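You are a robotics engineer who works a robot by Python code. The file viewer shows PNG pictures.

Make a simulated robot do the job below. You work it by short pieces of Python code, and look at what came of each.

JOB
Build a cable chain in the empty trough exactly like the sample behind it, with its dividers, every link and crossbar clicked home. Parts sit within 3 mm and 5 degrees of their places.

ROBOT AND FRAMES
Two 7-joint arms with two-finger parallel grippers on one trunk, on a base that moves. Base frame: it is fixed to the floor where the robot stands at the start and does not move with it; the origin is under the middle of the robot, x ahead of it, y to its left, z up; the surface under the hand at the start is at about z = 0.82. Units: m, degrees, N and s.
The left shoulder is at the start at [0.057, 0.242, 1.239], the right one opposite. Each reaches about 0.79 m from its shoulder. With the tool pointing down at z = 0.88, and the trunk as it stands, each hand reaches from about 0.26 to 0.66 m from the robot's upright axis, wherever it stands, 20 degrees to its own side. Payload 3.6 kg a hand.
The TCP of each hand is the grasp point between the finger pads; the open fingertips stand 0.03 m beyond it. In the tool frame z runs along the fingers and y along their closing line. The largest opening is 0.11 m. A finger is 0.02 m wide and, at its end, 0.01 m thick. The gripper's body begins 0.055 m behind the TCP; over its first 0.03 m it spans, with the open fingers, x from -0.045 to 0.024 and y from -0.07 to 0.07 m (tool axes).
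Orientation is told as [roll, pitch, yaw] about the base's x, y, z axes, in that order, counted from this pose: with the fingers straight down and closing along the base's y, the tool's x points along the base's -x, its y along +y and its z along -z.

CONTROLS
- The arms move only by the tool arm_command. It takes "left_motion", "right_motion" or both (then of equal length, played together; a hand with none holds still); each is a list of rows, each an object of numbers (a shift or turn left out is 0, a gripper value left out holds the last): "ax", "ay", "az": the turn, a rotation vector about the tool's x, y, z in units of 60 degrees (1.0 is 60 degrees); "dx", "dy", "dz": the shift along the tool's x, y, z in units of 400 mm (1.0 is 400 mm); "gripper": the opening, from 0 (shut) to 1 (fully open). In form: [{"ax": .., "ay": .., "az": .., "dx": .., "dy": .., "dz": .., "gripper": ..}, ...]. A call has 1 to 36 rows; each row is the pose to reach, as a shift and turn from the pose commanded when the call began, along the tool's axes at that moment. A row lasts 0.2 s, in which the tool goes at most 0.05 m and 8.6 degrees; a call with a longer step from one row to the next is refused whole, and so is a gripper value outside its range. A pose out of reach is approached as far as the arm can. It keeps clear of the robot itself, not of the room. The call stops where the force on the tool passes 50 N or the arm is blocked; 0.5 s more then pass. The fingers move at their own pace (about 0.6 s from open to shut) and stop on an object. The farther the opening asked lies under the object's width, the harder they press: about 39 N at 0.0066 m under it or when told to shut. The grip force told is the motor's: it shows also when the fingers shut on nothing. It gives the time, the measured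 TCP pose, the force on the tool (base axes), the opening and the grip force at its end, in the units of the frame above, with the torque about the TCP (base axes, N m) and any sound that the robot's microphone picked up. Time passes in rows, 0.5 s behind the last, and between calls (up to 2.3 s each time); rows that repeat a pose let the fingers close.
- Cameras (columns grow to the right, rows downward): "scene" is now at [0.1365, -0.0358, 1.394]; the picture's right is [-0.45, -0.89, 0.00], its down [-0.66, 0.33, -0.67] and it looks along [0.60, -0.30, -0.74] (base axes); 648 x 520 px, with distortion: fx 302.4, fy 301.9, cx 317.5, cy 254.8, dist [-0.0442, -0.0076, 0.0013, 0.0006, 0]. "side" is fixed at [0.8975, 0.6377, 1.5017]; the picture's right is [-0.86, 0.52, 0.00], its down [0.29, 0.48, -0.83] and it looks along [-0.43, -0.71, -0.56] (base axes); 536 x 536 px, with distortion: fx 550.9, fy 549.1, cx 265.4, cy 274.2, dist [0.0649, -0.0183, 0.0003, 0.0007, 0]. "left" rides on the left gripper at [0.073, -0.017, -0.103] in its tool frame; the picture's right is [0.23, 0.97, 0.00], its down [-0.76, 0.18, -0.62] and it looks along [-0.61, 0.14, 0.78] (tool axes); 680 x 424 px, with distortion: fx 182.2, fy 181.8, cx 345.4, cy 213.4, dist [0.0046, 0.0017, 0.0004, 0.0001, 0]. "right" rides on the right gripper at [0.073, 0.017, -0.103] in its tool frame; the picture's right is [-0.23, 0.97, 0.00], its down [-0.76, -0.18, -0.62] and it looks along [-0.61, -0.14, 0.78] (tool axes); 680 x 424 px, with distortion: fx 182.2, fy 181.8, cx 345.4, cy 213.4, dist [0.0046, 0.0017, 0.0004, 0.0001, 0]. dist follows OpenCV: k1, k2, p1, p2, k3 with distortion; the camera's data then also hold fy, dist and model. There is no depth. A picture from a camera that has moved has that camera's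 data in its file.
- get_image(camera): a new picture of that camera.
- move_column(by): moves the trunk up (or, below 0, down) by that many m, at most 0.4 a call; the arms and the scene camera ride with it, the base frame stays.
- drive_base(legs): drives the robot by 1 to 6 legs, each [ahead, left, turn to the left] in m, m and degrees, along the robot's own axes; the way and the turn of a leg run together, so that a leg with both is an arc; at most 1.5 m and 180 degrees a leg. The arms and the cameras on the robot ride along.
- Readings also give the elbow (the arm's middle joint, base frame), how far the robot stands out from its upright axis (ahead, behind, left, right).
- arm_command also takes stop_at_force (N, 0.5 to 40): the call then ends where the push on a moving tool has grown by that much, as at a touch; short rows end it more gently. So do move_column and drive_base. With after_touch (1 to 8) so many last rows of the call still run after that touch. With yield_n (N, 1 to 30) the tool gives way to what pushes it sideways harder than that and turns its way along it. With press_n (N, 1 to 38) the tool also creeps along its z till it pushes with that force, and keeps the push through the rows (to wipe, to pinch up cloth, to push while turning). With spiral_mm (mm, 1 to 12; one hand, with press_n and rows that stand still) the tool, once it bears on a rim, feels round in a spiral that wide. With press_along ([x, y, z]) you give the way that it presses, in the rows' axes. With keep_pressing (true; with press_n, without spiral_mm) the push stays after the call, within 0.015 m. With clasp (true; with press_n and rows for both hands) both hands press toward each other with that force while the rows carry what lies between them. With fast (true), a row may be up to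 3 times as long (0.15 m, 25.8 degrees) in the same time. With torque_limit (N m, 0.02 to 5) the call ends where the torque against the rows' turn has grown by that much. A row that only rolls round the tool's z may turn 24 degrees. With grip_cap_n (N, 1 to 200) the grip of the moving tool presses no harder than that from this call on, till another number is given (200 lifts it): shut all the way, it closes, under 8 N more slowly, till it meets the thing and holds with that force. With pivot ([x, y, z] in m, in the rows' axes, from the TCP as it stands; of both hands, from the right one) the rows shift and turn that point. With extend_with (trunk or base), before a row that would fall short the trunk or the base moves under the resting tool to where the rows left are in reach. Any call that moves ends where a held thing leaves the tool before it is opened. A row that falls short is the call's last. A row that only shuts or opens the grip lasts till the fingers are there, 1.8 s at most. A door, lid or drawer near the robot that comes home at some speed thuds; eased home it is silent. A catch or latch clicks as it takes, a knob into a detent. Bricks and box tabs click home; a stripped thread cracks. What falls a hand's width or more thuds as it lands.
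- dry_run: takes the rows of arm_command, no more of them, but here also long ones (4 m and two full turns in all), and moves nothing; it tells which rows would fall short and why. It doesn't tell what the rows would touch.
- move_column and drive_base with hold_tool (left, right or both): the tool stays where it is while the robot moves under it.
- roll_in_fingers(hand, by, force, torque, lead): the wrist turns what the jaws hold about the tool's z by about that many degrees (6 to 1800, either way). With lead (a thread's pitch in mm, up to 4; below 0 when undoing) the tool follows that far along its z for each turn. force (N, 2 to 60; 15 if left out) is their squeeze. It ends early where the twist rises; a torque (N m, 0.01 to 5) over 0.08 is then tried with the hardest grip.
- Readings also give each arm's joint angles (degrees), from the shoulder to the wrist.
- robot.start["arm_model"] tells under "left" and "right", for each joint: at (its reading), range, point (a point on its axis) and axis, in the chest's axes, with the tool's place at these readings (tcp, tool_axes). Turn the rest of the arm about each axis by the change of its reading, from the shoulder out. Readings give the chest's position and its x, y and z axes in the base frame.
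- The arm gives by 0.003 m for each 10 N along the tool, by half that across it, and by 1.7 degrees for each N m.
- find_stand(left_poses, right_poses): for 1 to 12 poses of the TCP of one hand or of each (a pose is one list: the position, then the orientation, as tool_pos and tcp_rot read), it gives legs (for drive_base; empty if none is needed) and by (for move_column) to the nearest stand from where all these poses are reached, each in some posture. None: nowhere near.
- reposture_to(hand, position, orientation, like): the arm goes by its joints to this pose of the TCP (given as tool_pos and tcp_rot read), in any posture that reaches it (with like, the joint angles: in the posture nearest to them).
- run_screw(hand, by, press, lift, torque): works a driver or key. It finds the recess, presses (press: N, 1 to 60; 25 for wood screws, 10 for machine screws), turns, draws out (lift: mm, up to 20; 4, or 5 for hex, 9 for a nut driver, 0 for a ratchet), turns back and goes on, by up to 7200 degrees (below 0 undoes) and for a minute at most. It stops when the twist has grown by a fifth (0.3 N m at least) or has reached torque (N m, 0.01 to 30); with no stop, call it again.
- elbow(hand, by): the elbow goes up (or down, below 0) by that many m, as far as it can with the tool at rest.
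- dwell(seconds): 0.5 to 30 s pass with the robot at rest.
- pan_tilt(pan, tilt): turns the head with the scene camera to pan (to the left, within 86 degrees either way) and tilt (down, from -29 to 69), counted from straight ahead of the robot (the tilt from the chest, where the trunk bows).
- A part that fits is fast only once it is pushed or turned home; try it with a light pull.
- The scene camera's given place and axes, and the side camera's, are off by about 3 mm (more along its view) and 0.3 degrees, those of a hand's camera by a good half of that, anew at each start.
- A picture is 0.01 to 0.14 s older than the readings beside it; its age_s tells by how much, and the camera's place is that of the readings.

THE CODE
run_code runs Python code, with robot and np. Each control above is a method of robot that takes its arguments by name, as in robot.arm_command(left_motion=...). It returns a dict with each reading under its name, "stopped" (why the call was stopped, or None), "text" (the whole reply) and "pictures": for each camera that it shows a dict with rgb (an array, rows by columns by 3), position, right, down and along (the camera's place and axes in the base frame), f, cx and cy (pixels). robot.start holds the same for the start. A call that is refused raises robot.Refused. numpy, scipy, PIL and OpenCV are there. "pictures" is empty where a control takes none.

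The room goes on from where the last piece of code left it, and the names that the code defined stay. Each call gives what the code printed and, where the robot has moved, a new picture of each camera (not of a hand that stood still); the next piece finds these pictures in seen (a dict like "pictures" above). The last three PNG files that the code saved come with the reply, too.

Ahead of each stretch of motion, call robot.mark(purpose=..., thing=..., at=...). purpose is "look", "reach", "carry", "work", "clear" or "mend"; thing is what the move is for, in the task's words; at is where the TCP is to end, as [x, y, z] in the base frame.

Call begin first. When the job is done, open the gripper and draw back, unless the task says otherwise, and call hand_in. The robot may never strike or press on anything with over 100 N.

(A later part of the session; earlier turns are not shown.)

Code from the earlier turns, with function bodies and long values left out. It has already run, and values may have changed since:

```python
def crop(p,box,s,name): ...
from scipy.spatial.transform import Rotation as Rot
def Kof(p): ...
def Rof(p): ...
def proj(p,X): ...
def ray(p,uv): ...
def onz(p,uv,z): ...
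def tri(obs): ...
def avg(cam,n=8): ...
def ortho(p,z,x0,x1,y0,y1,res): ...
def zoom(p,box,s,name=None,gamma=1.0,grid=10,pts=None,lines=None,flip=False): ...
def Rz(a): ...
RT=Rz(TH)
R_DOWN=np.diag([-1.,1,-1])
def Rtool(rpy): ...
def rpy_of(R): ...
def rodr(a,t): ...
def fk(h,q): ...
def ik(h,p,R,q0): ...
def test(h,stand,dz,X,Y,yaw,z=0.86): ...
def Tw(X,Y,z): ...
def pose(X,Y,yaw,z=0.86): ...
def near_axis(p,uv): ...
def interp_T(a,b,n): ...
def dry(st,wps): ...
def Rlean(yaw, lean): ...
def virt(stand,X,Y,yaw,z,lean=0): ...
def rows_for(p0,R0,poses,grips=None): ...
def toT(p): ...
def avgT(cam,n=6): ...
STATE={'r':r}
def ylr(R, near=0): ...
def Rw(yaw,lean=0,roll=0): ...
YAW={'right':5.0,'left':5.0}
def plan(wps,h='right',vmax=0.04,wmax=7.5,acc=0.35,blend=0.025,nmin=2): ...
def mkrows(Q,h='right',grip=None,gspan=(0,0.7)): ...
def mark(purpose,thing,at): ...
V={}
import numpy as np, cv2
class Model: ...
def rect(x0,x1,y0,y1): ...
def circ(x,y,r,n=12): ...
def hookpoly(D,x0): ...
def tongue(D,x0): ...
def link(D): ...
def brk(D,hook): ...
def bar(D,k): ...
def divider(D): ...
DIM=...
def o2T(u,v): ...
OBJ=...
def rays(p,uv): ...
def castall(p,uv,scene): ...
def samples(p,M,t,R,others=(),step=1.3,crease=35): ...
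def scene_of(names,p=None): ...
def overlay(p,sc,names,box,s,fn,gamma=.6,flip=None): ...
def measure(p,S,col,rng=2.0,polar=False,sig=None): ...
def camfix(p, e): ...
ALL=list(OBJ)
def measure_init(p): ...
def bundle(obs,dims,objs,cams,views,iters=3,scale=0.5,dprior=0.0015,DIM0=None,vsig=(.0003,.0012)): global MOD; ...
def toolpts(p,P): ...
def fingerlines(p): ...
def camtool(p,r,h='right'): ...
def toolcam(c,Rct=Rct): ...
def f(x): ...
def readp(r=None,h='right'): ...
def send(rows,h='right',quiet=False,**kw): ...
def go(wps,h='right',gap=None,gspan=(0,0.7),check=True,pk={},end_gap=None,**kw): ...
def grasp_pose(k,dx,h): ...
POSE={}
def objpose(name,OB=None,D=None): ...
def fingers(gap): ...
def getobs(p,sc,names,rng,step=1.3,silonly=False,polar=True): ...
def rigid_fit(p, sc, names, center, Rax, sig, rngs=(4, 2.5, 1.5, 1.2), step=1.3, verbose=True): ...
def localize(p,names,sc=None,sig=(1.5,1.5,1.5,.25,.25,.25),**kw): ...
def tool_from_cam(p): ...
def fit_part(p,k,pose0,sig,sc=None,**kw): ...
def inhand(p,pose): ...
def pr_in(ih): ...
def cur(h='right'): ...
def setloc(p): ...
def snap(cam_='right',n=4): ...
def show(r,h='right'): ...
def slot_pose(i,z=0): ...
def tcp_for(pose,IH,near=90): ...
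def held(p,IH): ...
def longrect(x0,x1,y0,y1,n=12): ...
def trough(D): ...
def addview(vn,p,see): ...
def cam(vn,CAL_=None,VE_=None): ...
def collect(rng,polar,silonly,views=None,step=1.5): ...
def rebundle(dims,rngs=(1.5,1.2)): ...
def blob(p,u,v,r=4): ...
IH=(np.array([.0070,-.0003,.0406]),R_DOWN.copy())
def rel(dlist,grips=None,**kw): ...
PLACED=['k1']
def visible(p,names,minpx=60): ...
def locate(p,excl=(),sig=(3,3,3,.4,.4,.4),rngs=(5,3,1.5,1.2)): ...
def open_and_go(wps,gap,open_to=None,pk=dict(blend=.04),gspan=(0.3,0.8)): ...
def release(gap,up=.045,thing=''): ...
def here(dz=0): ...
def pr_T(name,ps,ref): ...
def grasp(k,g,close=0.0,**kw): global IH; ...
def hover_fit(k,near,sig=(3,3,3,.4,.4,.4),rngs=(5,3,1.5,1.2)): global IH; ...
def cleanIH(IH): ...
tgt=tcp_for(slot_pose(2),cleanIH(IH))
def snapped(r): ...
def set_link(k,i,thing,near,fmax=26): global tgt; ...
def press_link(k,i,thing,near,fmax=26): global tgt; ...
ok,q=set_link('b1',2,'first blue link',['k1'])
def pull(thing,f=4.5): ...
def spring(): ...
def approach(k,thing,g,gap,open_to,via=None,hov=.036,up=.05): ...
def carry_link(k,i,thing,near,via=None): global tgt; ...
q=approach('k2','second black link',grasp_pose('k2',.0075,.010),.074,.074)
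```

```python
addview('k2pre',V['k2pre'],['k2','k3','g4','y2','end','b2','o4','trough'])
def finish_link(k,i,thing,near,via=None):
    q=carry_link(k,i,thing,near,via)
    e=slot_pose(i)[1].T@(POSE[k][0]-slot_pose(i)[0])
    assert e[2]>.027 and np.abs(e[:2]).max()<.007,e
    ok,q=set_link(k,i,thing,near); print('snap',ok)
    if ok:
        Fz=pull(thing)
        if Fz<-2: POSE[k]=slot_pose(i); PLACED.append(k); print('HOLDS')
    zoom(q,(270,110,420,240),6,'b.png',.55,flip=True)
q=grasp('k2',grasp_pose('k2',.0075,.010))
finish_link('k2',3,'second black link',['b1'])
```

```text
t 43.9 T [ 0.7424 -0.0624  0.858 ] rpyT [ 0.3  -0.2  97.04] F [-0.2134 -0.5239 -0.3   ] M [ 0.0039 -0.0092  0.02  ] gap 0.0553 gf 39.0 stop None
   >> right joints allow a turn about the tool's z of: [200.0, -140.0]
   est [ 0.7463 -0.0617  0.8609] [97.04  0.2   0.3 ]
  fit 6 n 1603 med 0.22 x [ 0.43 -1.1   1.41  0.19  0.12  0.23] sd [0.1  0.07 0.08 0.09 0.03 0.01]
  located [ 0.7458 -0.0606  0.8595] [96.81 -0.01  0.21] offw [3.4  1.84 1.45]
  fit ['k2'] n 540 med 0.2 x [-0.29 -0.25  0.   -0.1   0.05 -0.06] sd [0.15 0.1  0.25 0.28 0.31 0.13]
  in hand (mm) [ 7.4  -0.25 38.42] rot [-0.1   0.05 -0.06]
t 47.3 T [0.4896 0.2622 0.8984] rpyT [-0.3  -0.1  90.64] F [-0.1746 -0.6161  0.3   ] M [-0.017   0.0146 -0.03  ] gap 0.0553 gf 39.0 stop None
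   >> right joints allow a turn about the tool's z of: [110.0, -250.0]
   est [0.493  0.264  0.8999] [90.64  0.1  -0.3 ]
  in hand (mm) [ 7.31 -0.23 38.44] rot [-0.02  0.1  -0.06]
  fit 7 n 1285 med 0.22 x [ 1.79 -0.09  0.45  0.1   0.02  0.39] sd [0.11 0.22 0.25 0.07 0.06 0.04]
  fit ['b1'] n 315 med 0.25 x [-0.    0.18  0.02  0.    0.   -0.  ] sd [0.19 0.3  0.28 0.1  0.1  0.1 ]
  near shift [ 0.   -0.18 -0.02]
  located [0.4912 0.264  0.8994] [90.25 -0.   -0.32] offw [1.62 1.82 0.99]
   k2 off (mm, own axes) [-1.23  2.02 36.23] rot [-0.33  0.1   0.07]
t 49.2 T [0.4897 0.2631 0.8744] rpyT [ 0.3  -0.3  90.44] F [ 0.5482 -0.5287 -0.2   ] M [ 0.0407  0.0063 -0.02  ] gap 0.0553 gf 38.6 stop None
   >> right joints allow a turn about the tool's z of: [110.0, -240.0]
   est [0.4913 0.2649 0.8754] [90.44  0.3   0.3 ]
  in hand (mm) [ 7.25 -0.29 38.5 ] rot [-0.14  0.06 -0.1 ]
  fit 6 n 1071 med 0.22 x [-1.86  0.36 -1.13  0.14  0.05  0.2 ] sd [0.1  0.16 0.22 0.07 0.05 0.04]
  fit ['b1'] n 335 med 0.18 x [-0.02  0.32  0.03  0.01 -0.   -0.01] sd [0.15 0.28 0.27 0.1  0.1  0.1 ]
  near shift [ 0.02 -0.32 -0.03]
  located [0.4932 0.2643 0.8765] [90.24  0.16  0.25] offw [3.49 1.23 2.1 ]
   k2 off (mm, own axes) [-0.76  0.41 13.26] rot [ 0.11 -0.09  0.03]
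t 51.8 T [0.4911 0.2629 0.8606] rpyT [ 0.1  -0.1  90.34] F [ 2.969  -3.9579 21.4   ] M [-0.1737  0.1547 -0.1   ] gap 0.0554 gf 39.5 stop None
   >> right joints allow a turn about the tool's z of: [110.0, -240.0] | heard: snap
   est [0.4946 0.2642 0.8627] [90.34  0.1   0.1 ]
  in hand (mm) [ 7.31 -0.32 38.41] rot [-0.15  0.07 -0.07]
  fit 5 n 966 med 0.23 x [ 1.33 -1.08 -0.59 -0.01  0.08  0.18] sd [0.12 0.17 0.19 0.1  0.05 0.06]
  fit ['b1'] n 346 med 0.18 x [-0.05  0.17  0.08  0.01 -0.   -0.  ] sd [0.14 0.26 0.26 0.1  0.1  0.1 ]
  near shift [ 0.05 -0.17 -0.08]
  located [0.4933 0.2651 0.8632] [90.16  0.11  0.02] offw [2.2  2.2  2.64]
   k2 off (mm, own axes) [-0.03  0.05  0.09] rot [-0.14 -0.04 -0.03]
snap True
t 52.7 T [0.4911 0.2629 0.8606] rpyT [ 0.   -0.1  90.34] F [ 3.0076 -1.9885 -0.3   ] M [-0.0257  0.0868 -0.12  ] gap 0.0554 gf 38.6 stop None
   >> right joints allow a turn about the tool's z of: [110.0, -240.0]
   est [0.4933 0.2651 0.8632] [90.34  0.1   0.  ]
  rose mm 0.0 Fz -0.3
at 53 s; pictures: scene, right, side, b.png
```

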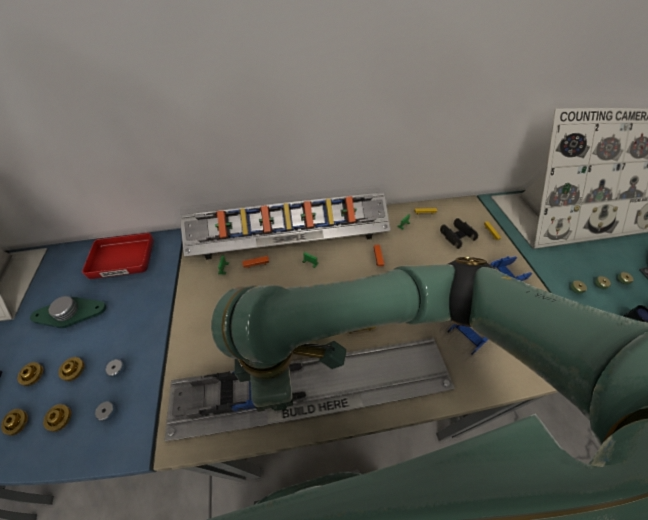

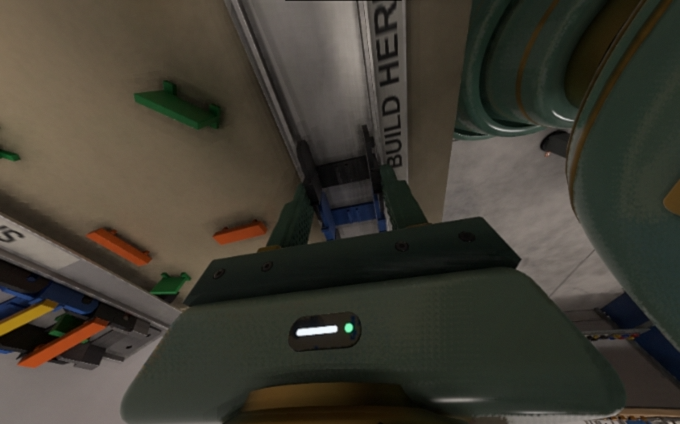

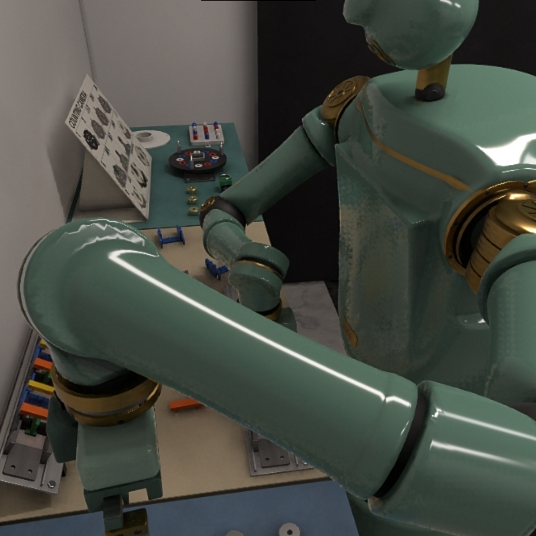

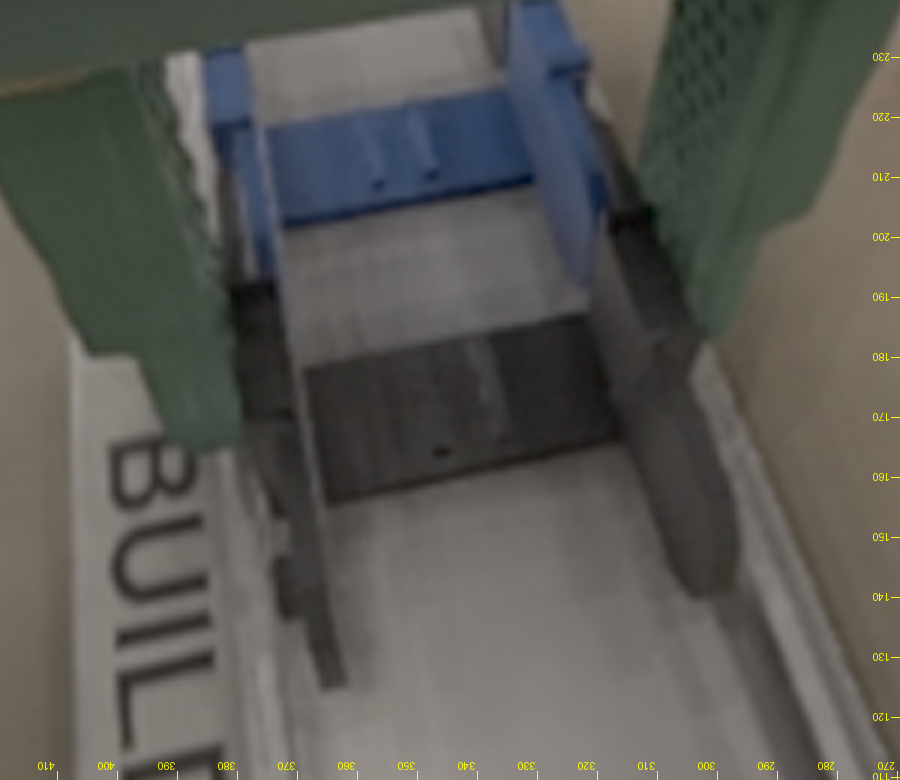

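```python
def pull(thing,extra=.0018):
    Fv=np.array(STATE['r']['right_contact_force'])@RT; s=np.r_[np.clip(Fv[:2]*0.00012,-.001,.001),0]; d=.00039*max(Fv[2],0)+extra
    z0=readp()[0][2]; mark('work',thing,cur()[0]); n=2 if d<.004 else 3
    r=rel([(s+[0,0,d])*(i+1)/n for i in range(n)]); Fz=r['right_contact_force'][2]
    print('  rose mm',round((readp()[0][2]-z0)*1000,1),'Fz',Fz); return Fz
Fz=pull('second black link'); assert Fz<-2
POSE['k2']=slot_pose(3); PLACED.append('k2')
q=approach('b2','second blue link',grasp_pose('b2',.0075,.0105),.074,.074)
overlay(q,scene_of(ALL,q),ALL,(100,0,620,260),2.5,'a.png');
```

```text
t 53.8 T [0.491  0.2634 0.8631] rpyT [ 0.1  -0.2  90.44] F [ 0.6839  0.1795 -0.4   ] M [0.0737 0.0311 0.02  ] gap 0.0553 gf 39.5 stop None
   >> right joints allow a turn about the tool's z of: [110.0, -240.0] | heard: pop, pop
   est [0.4931 0.2656 0.8657] [90.44  0.2   0.1 ]
  rose mm 2.5 Fz -0.4
Traceback (most recent call last):
  File "code41", line 7, in <module>
    Fz=pull('second black link'); assert Fz<-2
                                         ^^^^^
AssertionError
at 54 s; pictures: scene, side
```

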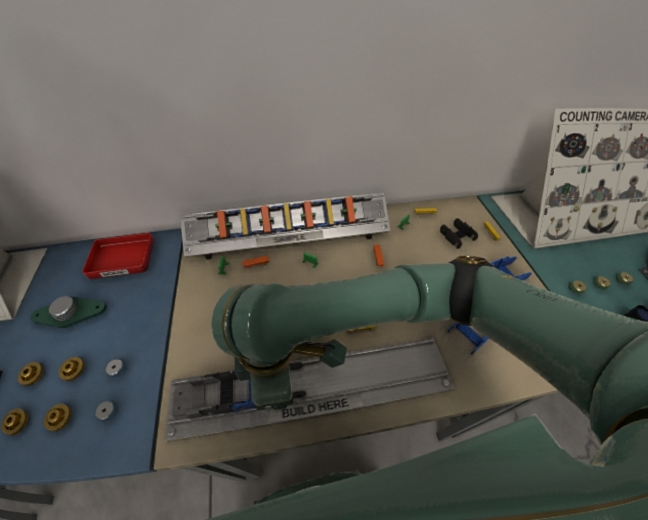

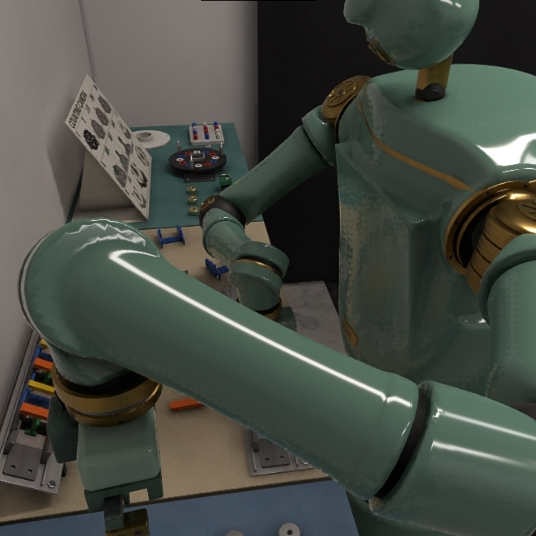

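```python
p=snap(n=8); POSE['k2']=held(p,IH)
q=localize(p,['g3','o2','o1','g1','g2'],sig=(2,2,2,.3,.3,.3),rngs=(3,1.5,1.2)); print(q['tcp'])
ps=fit_part(q,'k2',held(q,IH),(1,1,1,1,1,1),rngs=(2,1.2)); pr_T('k2',ps,slot_pose(3)); POSE['k2']=ps; pr_in(inhand(q,ps))
ps=fit_part(q,'b1',slot_pose(2),(.5,.5,3,1,3,1),rngs=(3,2,1.2)); pr_T('b1',ps,slot_pose(2))
sc=scene_of(ALL,q); overlay(q,sc,['b1','k1','k2'],(290,160,400,245),12,'a.png'); zoom(q,(290,160,400,245),12,'b.png',.5,flip=True)
s=snap('scene',8); overlay(s,scene_of(ALL),['b1','k1','fix'],(165,365,275,430),12,'c.png');
```

```text
fit 5 n 769 med 0.18 x [-0.25  0.23 -0.08  0.15 -0.02  0.38] sd [0.21 0.16 0.28 0.09 0.06 0.05]
[0.4934 0.2654 0.8658]
  fit ['k2'] n 501 med 0.18 x [-0.01  0.05 -0.01  0.02 -0.07  0.02] sd [0.14 0.14 0.26 0.36 0.43 0.17]
   k2 off (mm, own axes) [0.15 0.13 2.67] rot [-0.01 -0.06 -0.11]
  in hand (mm) [ 7.32 -0.27 38.42] rot [-0.14 -0.   -0.05]
  fit ['b1'] n 334 med 0.17 x [ 0.12  0.07  2.96 -0.04  0.09 -0.19] sd [0.35 0.23 0.45 0.51 0.65 0.4 ]
   b1 off (mm, own axes) [0.12 0.07 2.96] rot [-0.04  0.09 -0.19]
at 54 s; pictures: a.png, b.png, c.png
```

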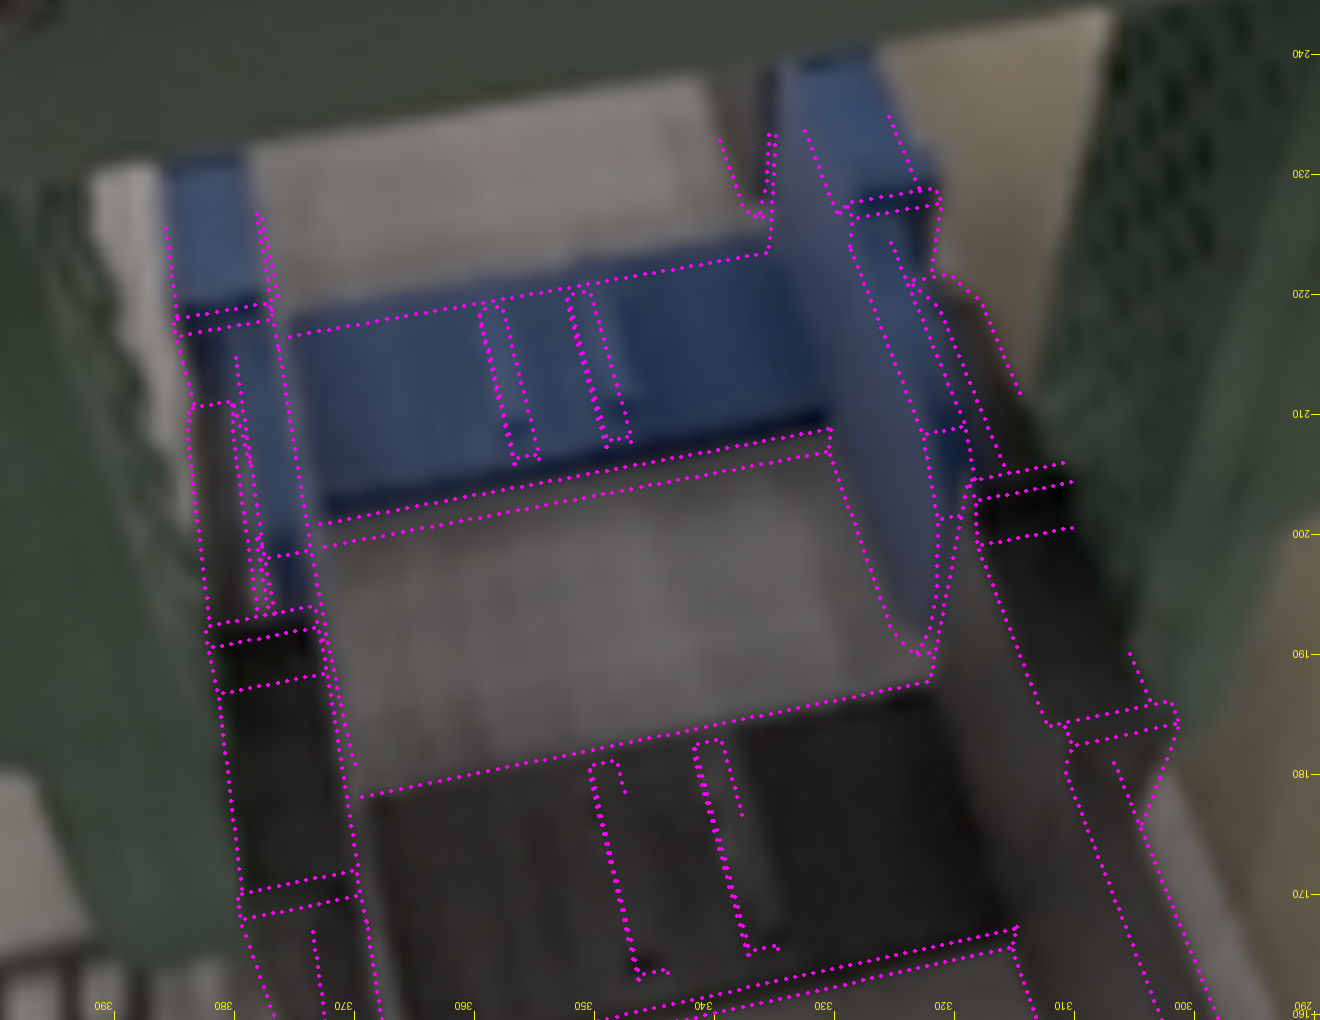

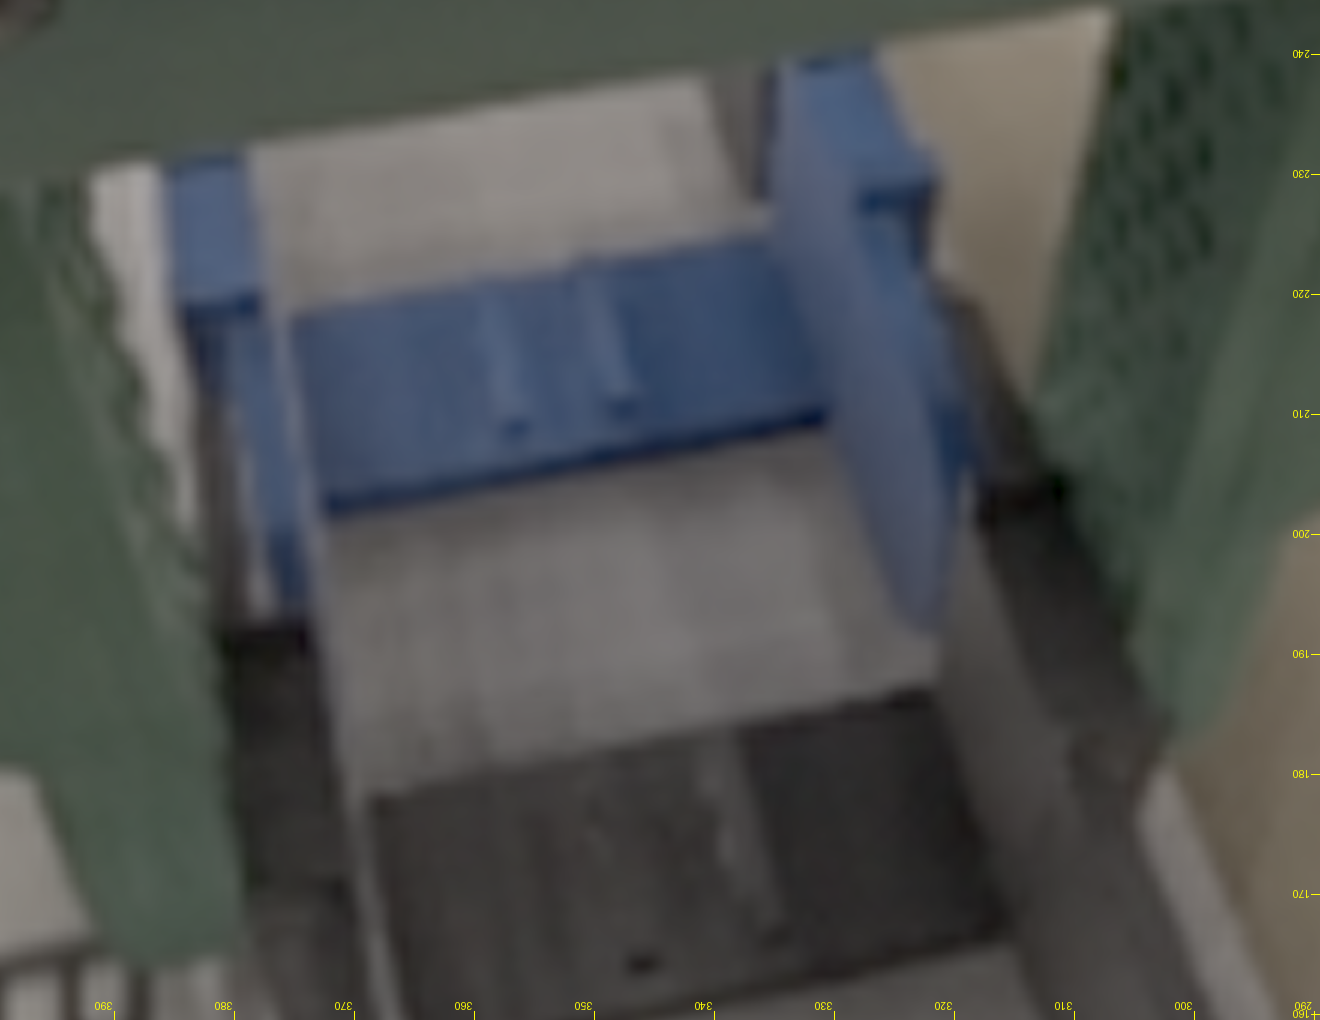

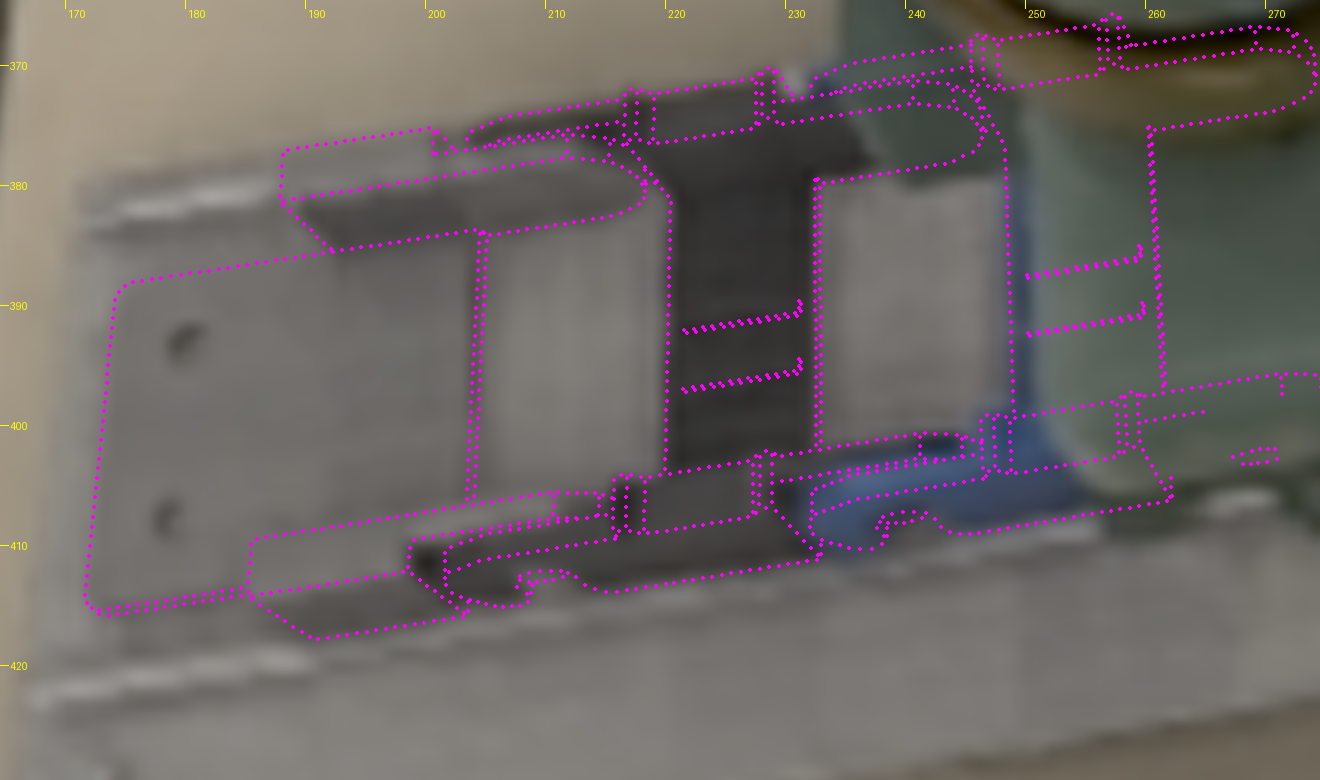

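```python
setloc(q)
tgt=tcp_for(slot_pose(3),cleanIH(IH)); mark('mend','first blue link',tgt)
r=go([tgt+[0,0,.017,0,0,0]],pk=dict(vmax=.006,acc=.6),stop_at_force=4)
def chain_pose(ps,n): return ps[0]+ps[1]@np.array([DIM['P']*n,0,0]),ps[1]
def look_pair():
    p=snap(n=6); POSE['k2']=held(p,IH); POSE['b1']=chain_pose(POSE['k2'],1)
    q=localize(p,['g3','o2','o1','g1','g2'],sig=(2,2,2,.3,.3,.3),rngs=(3,1.5,1.2))
    ps=fit_part(q,'k2',held(q,IH),(.5,.5,.5,.5,.5,.5),rngs=(2,1.2),verbose=False); pr_T('k2',ps,slot_pose(3)); POSE['k2']=ps; pr_in(inhand(q,ps))
    ps=fit_part(q,'b1',chain_pose(ps,1),(.5,.5,2,1,2,1),rngs=(3,2,1.2),verbose=False); pr_T('b1',ps,slot_pose(2)); POSE['b1']=ps
    setloc(q); return q
q=look_pair()
s=snap('scene',8)
sc=scene_of(ALL,q); overlay(q,sc,['b1','k1','k2'],(290,160,400,245),10,'a.png'); overlay(s,scene_of(ALL),['k1','fix'],(165,365,275,430),12,'c.png');
```

```text
located [0.4934 0.2654 0.8658] [90.06  0.05  0.12] offw [2.44 1.96 2.72]
t 55.0 T [0.4914 0.2637 0.8766] rpyT [ 0.1  -0.1  90.44] F [ 0.8392 -0.1891 -0.1   ] M [-0.0053 -0.0131  0.    ] gap 0.0553 gf 38.7 stop None
   >> right joints allow a turn about the tool's z of: [110.0, -240.0]
   est [0.4938 0.2657 0.8793] [90.44  0.1   0.1 ]
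  fit 5 n 808 med 0.16 x [ 0.05  0.27 -0.36  0.19  0.06  0.39] sd [0.19 0.18 0.32 0.07 0.06 0.04]
   k2 off (mm, own axes) [ 0.08 -0.31 16.55] rot [-0.08  0.19 -0.14]
  in hand (mm) [ 7.31 -0.29 38.42] rot [-0.12  0.09 -0.07]
   b1 off (mm, own axes) [ 0.15 -0.41 16.53] rot [-0.14  0.32 -0.17]
  located [0.4938 0.2654 0.8797] [90.05 -0.09  0.04] offw [2.39 1.69 3.09]
at 55 s; pictures: scene, right, side, a.png, c.png
```

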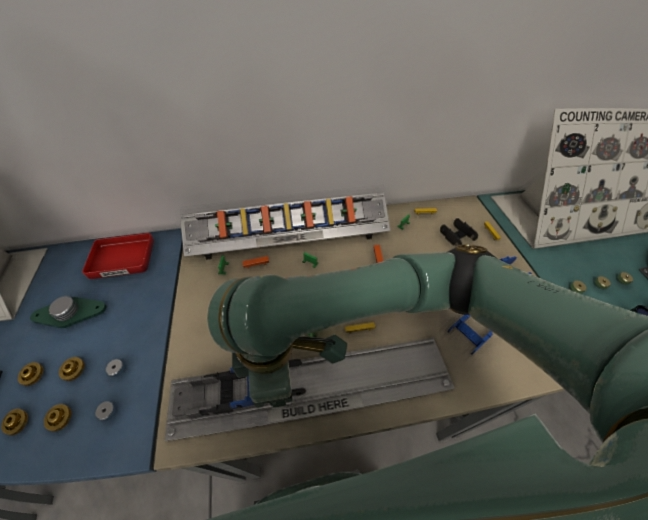

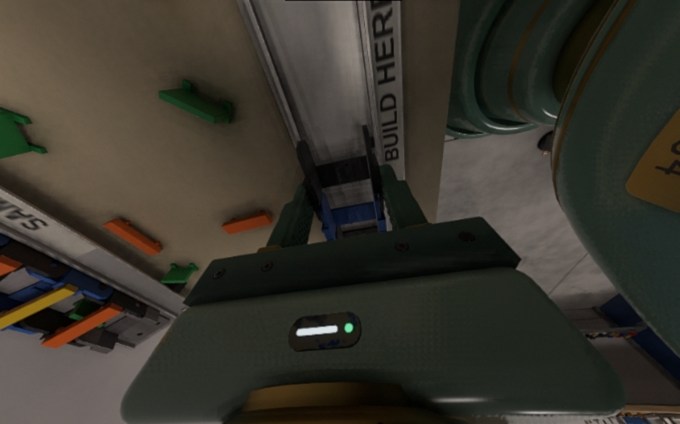

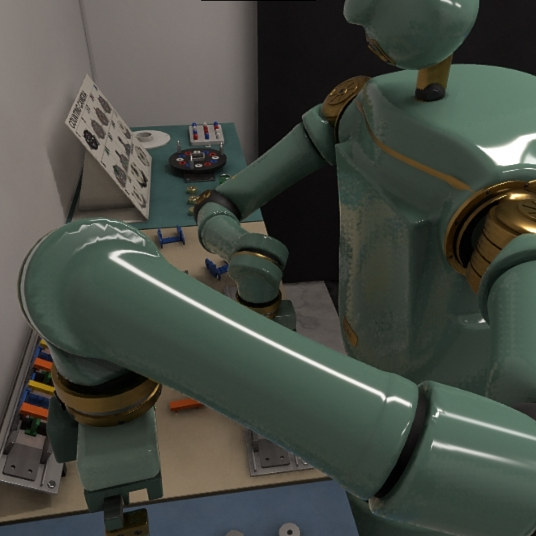

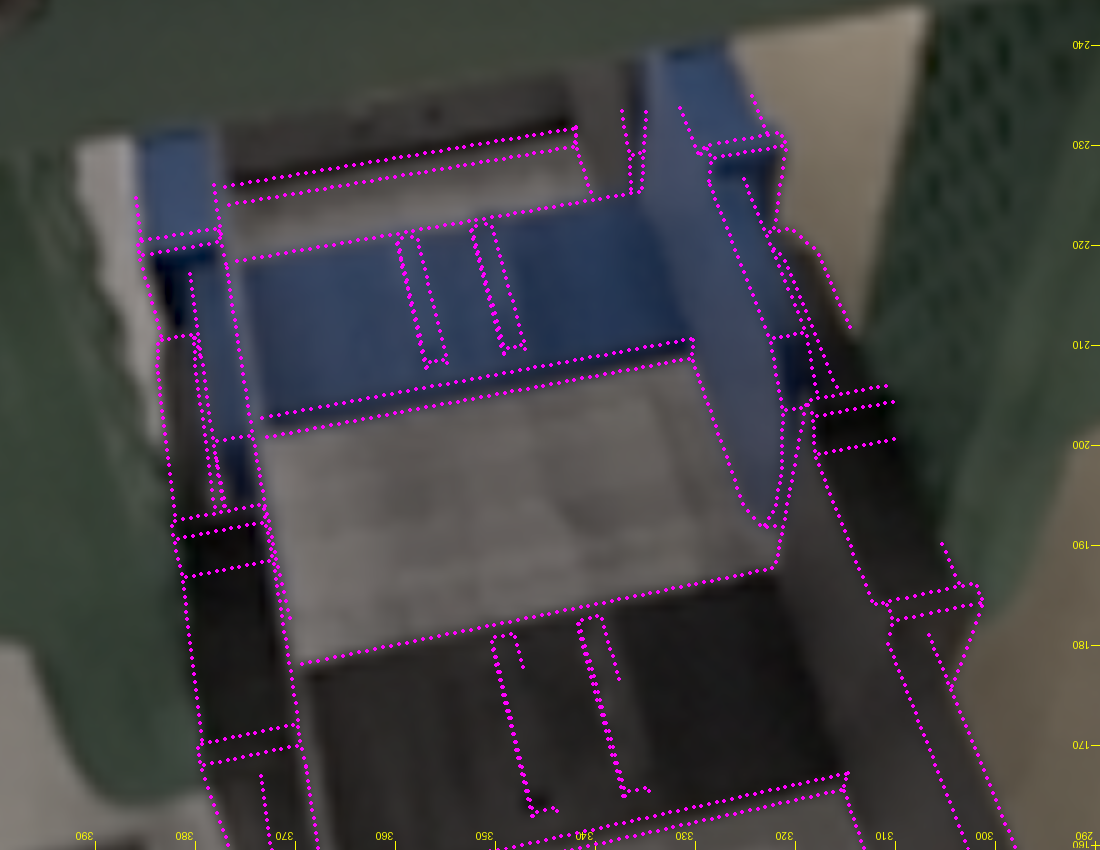

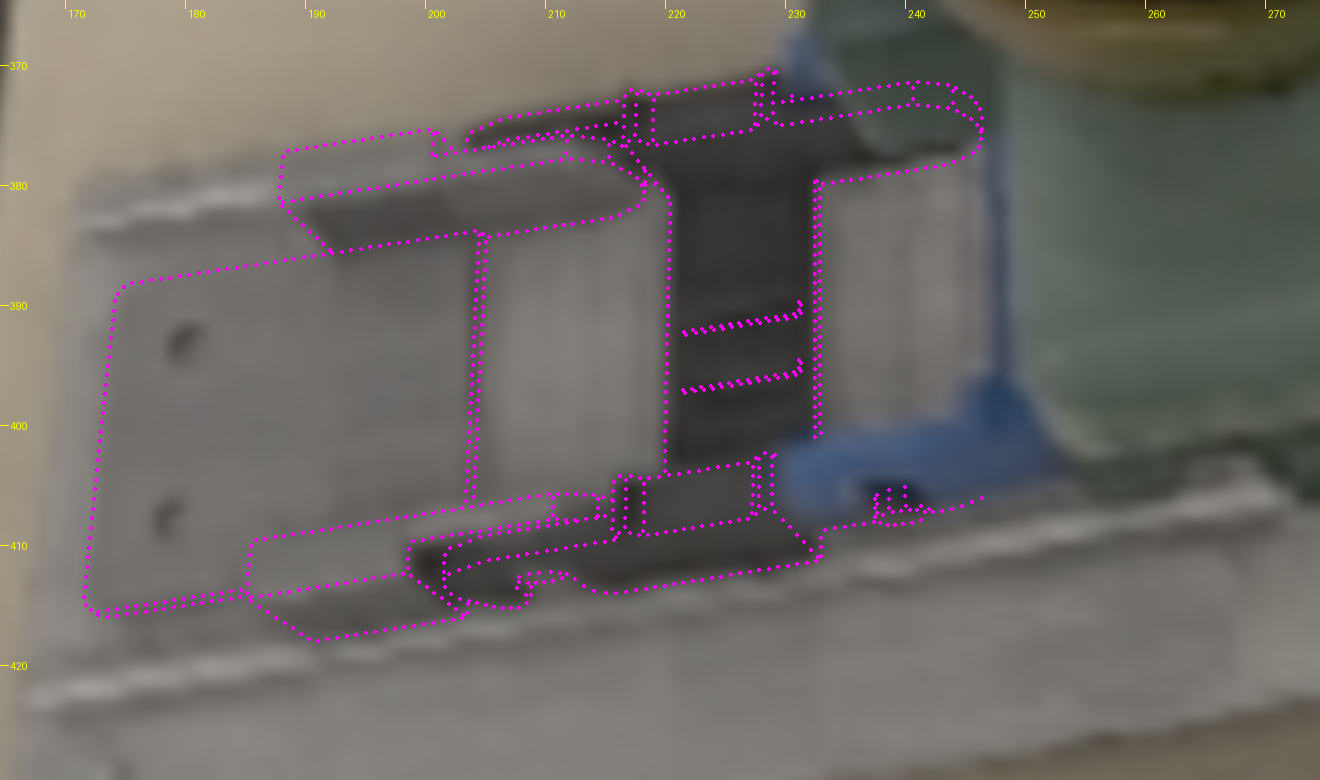

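```python
sc=scene_of(ALL,q)
for sig in((.05,.3,3,.1,.1,.1),(3,.3,.05,.1,.1,.1)):
    ps=fit_part(q,'k1',slot_pose(1),sig,sc=sc,rngs=(2.5,2,1.2)); pr_T('k1',ps,slot_pose(1))
sc=scene_of(ALL); sc['fing']=(fingers(.0553),)+cur()
s2=localize(s,['fix','trough','o2','o1','g1'],sc,sig=(1,1,1,.1,.1,.1),rngs=(1.5,1.2))
for sig in((.05,.05,3,.1,.1,.1),(3,3,.05,.1,.1,.1),(.1,.1,3,.1,3,.1)):
    ps=fit_part(s2,'k1',slot_pose(1),sig,sc=sc,rngs=(1.5,1.2)); pr_T('k1',ps,slot_pose(1))
zoom(q,(325,215,390,245),22,'a.png',.5,flip=True,grid=5);
```

```text
fit ['k1'] n 44 med 0.09 x [ 0.   -0.02  1.72 -0.    0.    0.  ] sd [0.05 0.26 0.28 0.1  0.1  0.1 ]
   k1 off (mm, own axes) [ 0.   -0.02  1.72] rot [-0.  0.  0.]
  fit ['k1'] n 56 med 0.1 x [ 1.62 -0.06  0.   -0.    0.    0.  ] sd [0.26 0.27 0.05 0.1  0.1  0.1 ]
   k1 off (mm, own axes) [ 1.62 -0.06  0.  ] rot [-0.  0.  0.]
  fit 5 n 1667 med 0.25 x [-0.24 -0.15  0.38 -0.01 -0.04  0.02] sd [0.16 0.3  0.56 0.09 0.08 0.04]
  fit ['k1'] n 144 med 0.25 x [ 0.    0.    1.06  0.    0.   -0.  ] sd [0.05 0.05 0.59 0.1  0.1  0.1 ]
   k1 off (mm, own axes) [0.   0.   1.06] rot [ 0.  0. -0.]
  fit ['k1'] n 147 med 0.27 x [ 0.42 -0.27  0.    0.01 -0.   -0.  ] sd [0.28 0.21 0.05 0.1  0.1  0.1 ]
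   k1 off (mm, own axes) [ 0.42 -0.27  0.  ] rot [ 0.01 -0.   -0.  ]
  fit ['k1'] n 145 med 0.25 x [ 0.01  0.01  1.08  0.    0.06 -0.  ] sd [0.1  0.1  0.63 0.1  1.15 0.1 ]
   k1 off (mm, own axes) [0.01 0.01 1.08] rot [ 0.    0.06 -0.  ]
at 55 s; pictures: a.png
```

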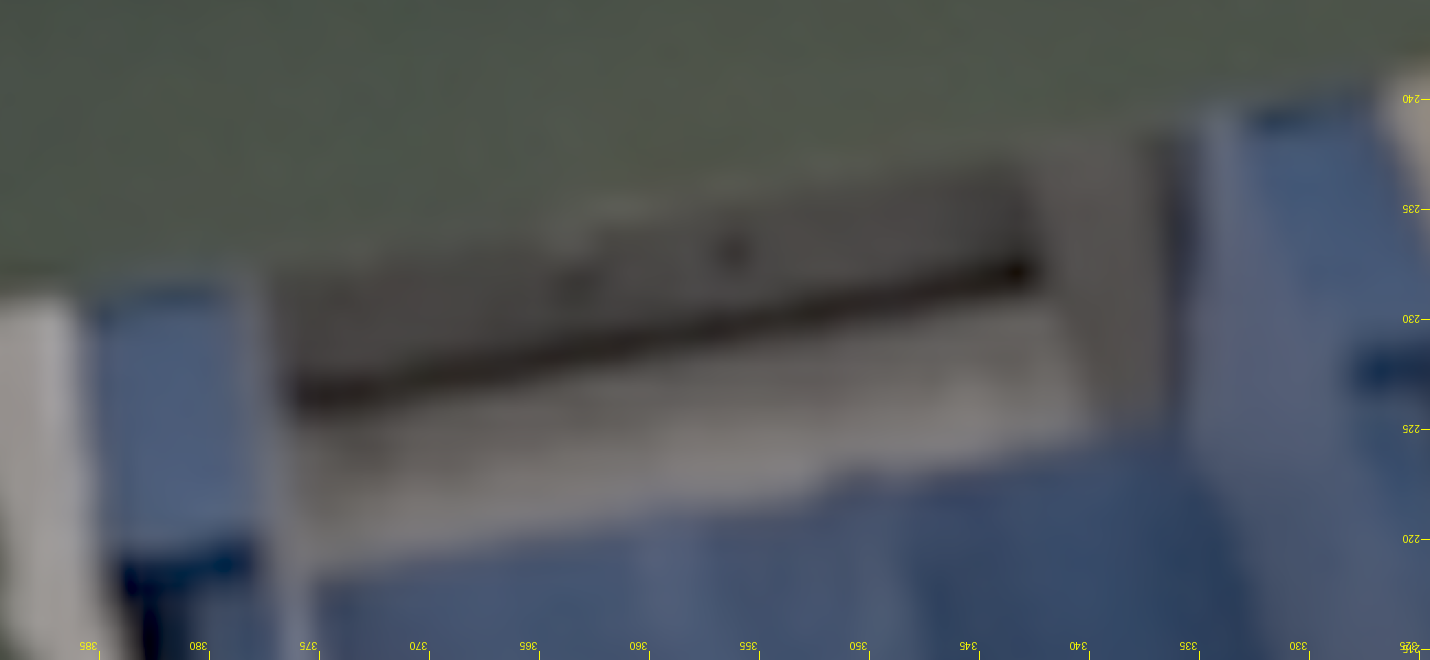

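```python
mark('mend','first blue link and first black link',tgt)
r=go([tgt+[0,0,.013,0,0,0],tgt+[0,0,-.005,0,0,0]],pk=dict(vmax=.0025,blend=.001,acc=.8),stop_at_force=14)
q=look_pair()
s=snap('scene',8); sc=scene_of(ALL); sc['fing']=(fingers(.0553),)+cur()
s2=localize(s,['fix','trough','o2','o1','g1'],sc,sig=(1,1,1,.1,.1,.1),rngs=(1.5,1.2),verbose=False)
ps=fit_part(s2,'k1',slot_pose(1),(.05,.05,3,.1,.1,.1),sc=sc,rngs=(1.5,1.2)); pr_T('k1',ps,slot_pose(1))
sc=scene_of(ALL,q); overlay(q,sc,['b1','k1','k2'],(290,160,400,245),10,'a.png');
```

```text
t 57.6 T [0.4923 0.2625 0.8613] rpyT [-0.1  -0.5  90.34] F [0.6063 0.3639 1.    ] M [ 0.1203 -0.0795  0.    ] gap 0.0553 gf 39.1 stop stopped in row 10 (right hand): the force on the tool changed by as much as was asked; the commanded pose now lies on the row's line, as far along as the tool got
   >> right joints allow a turn about the tool's z of: [120.0, -240.0] | stopped in row 10 (right hand): the force on the tool changed by as much as was asked; the commanded pose now lies on the row's line, as far along as the tool got
   est [0.4947 0.2642 0.8644] [90.34  0.5  -0.1 ]
  fit 5 n 767 med 0.18 x [ 0.86 -0.35  0.35  0.14 -0.24  0.22] sd [0.21 0.15 0.27 0.1  0.06 0.05]
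   k2 off (mm, own axes) [-0.52 -0.3   0.91] rot [ 0.02 -0.34 -0.06]
  in hand (mm) [ 7.34 -0.24 38.36] rot [-0.12  0.02 -0.06]
   b1 off (mm, own axes) [-0.55 -0.31  1.45] rot [-0.05 -0.25 -0.2 ]
  located [0.4939 0.2645 0.864 ] [90.12  0.36  0.14] offw [1.53 2.04 2.74]
  fit ['k1'] n 177 med 0.28 x [-0.   -0.    1.86  0.01 -0.   -0.01] sd [0.05 0.05 0.57 0.1  0.1  0.1 ]
   k1 off (mm, own axes) [-0.   -0.    1.86] rot [ 0.01 -0.   -0.01]
at 58 s; pictures: scene, right, side, a.png
```

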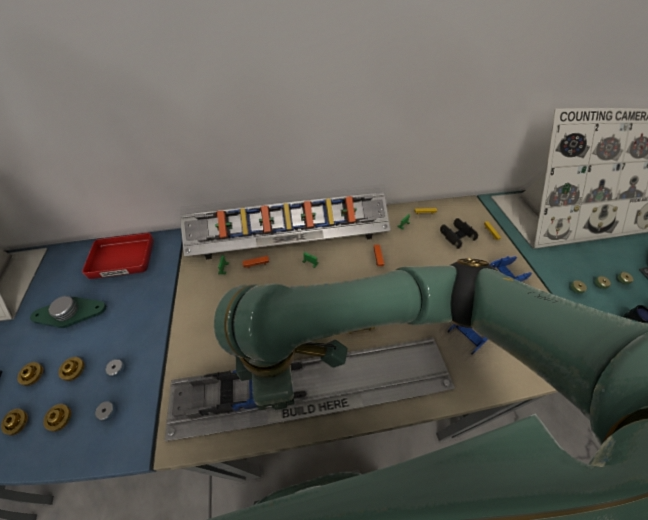

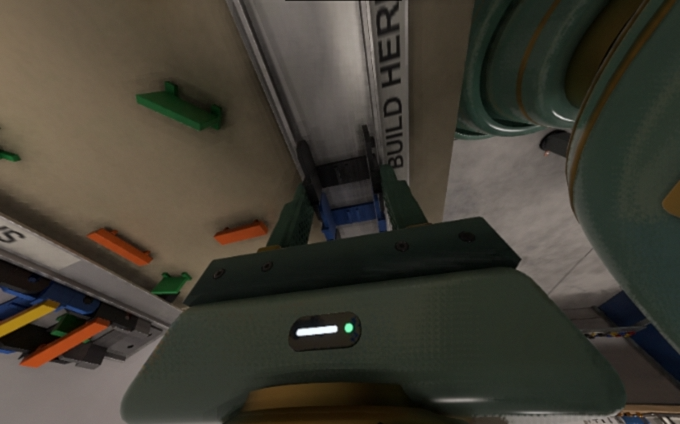

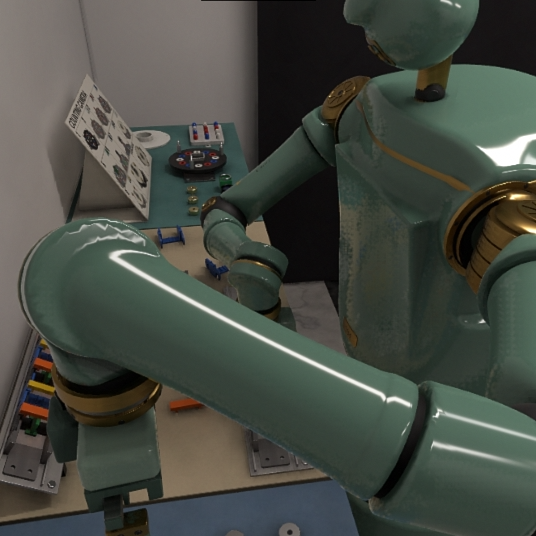

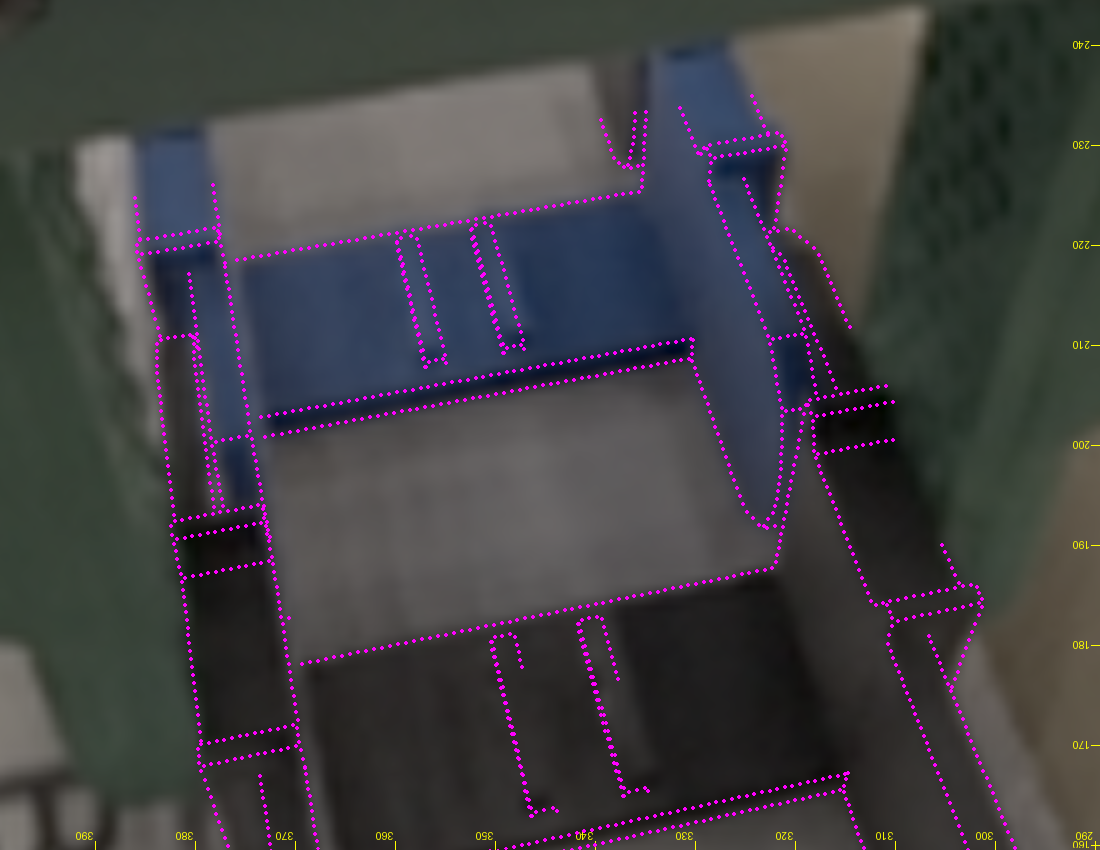

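```python
POSE['k1']=slot_pose(1,.0017)
IH0=(np.array([.0075,-.0003,.0395]),R_DOWN.copy())
g=tcp_for(POSE['k1'],IH0); mark('mend','first black link',g); spring()
open_and_go([g+[0,-.06,.003,0,0,0],g],.070,pk=dict(vmax=.03,blend=.02))
p=snap(n=6); q=localize(p,['o2','o1','g1','fix'],sig=(3,3,3,.3,.3,.3),rngs=(4,2.5,1.5,1.2)); setloc(q); print(g[:3]-q['tcp'])
for k,i in(('k1',1),('b1',2),('k2',3)):
    ps=fit_part(q,k,POSE[k],(1,1,2,1,2,1),rngs=(2.5,1.5,1.2),verbose=False); pr_T(k,ps,slot_pose(i)); POSE[k]=ps
overlay(q,scene_of(ALL,q),['b1','k1','k2','fix'],(240,0,430,245),5.5,'a.png');
```

```text
t 59.7 T [0.4904 0.3569 0.865 ] rpyT [-0.4   0.2  90.34] F [-0.4753 -0.4172  1.6   ] M [-0.0015 -0.0223  0.05  ] gap 0.0702 gf 0.0 stop None
   >> right joints allow a turn about the tool's z of: [120.0, -230.0]
   est [0.4919 0.359  0.8677] [90.34 -0.2  -0.4 ]
  fit 4 n 827 med 0.22 x [-1.51  0.24  2.23  0.05 -0.1   0.17] sd [0.11 0.15 0.23 0.13 0.05 0.04]
  located [0.4935 0.3587 0.8655] [90.17 -0.25 -0.3 ] offw [3.04 1.8  0.51]
[-0.0002 -0.0013  0.0004]
   k1 off (mm, own axes) [ 0.   -0.37  1.77] rot [ 0.37 -0.8   0.2 ]
   b1 off (mm, own axes) [-0.21 -0.65  1.97] rot [-0.37 -0.59 -0.18]
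   k2 off (mm, own axes) [ 0.03 -0.26  1.24] rot [ 0.62 -0.56  0.14]
at 60 s; pictures: scene, right, side, a.png
```

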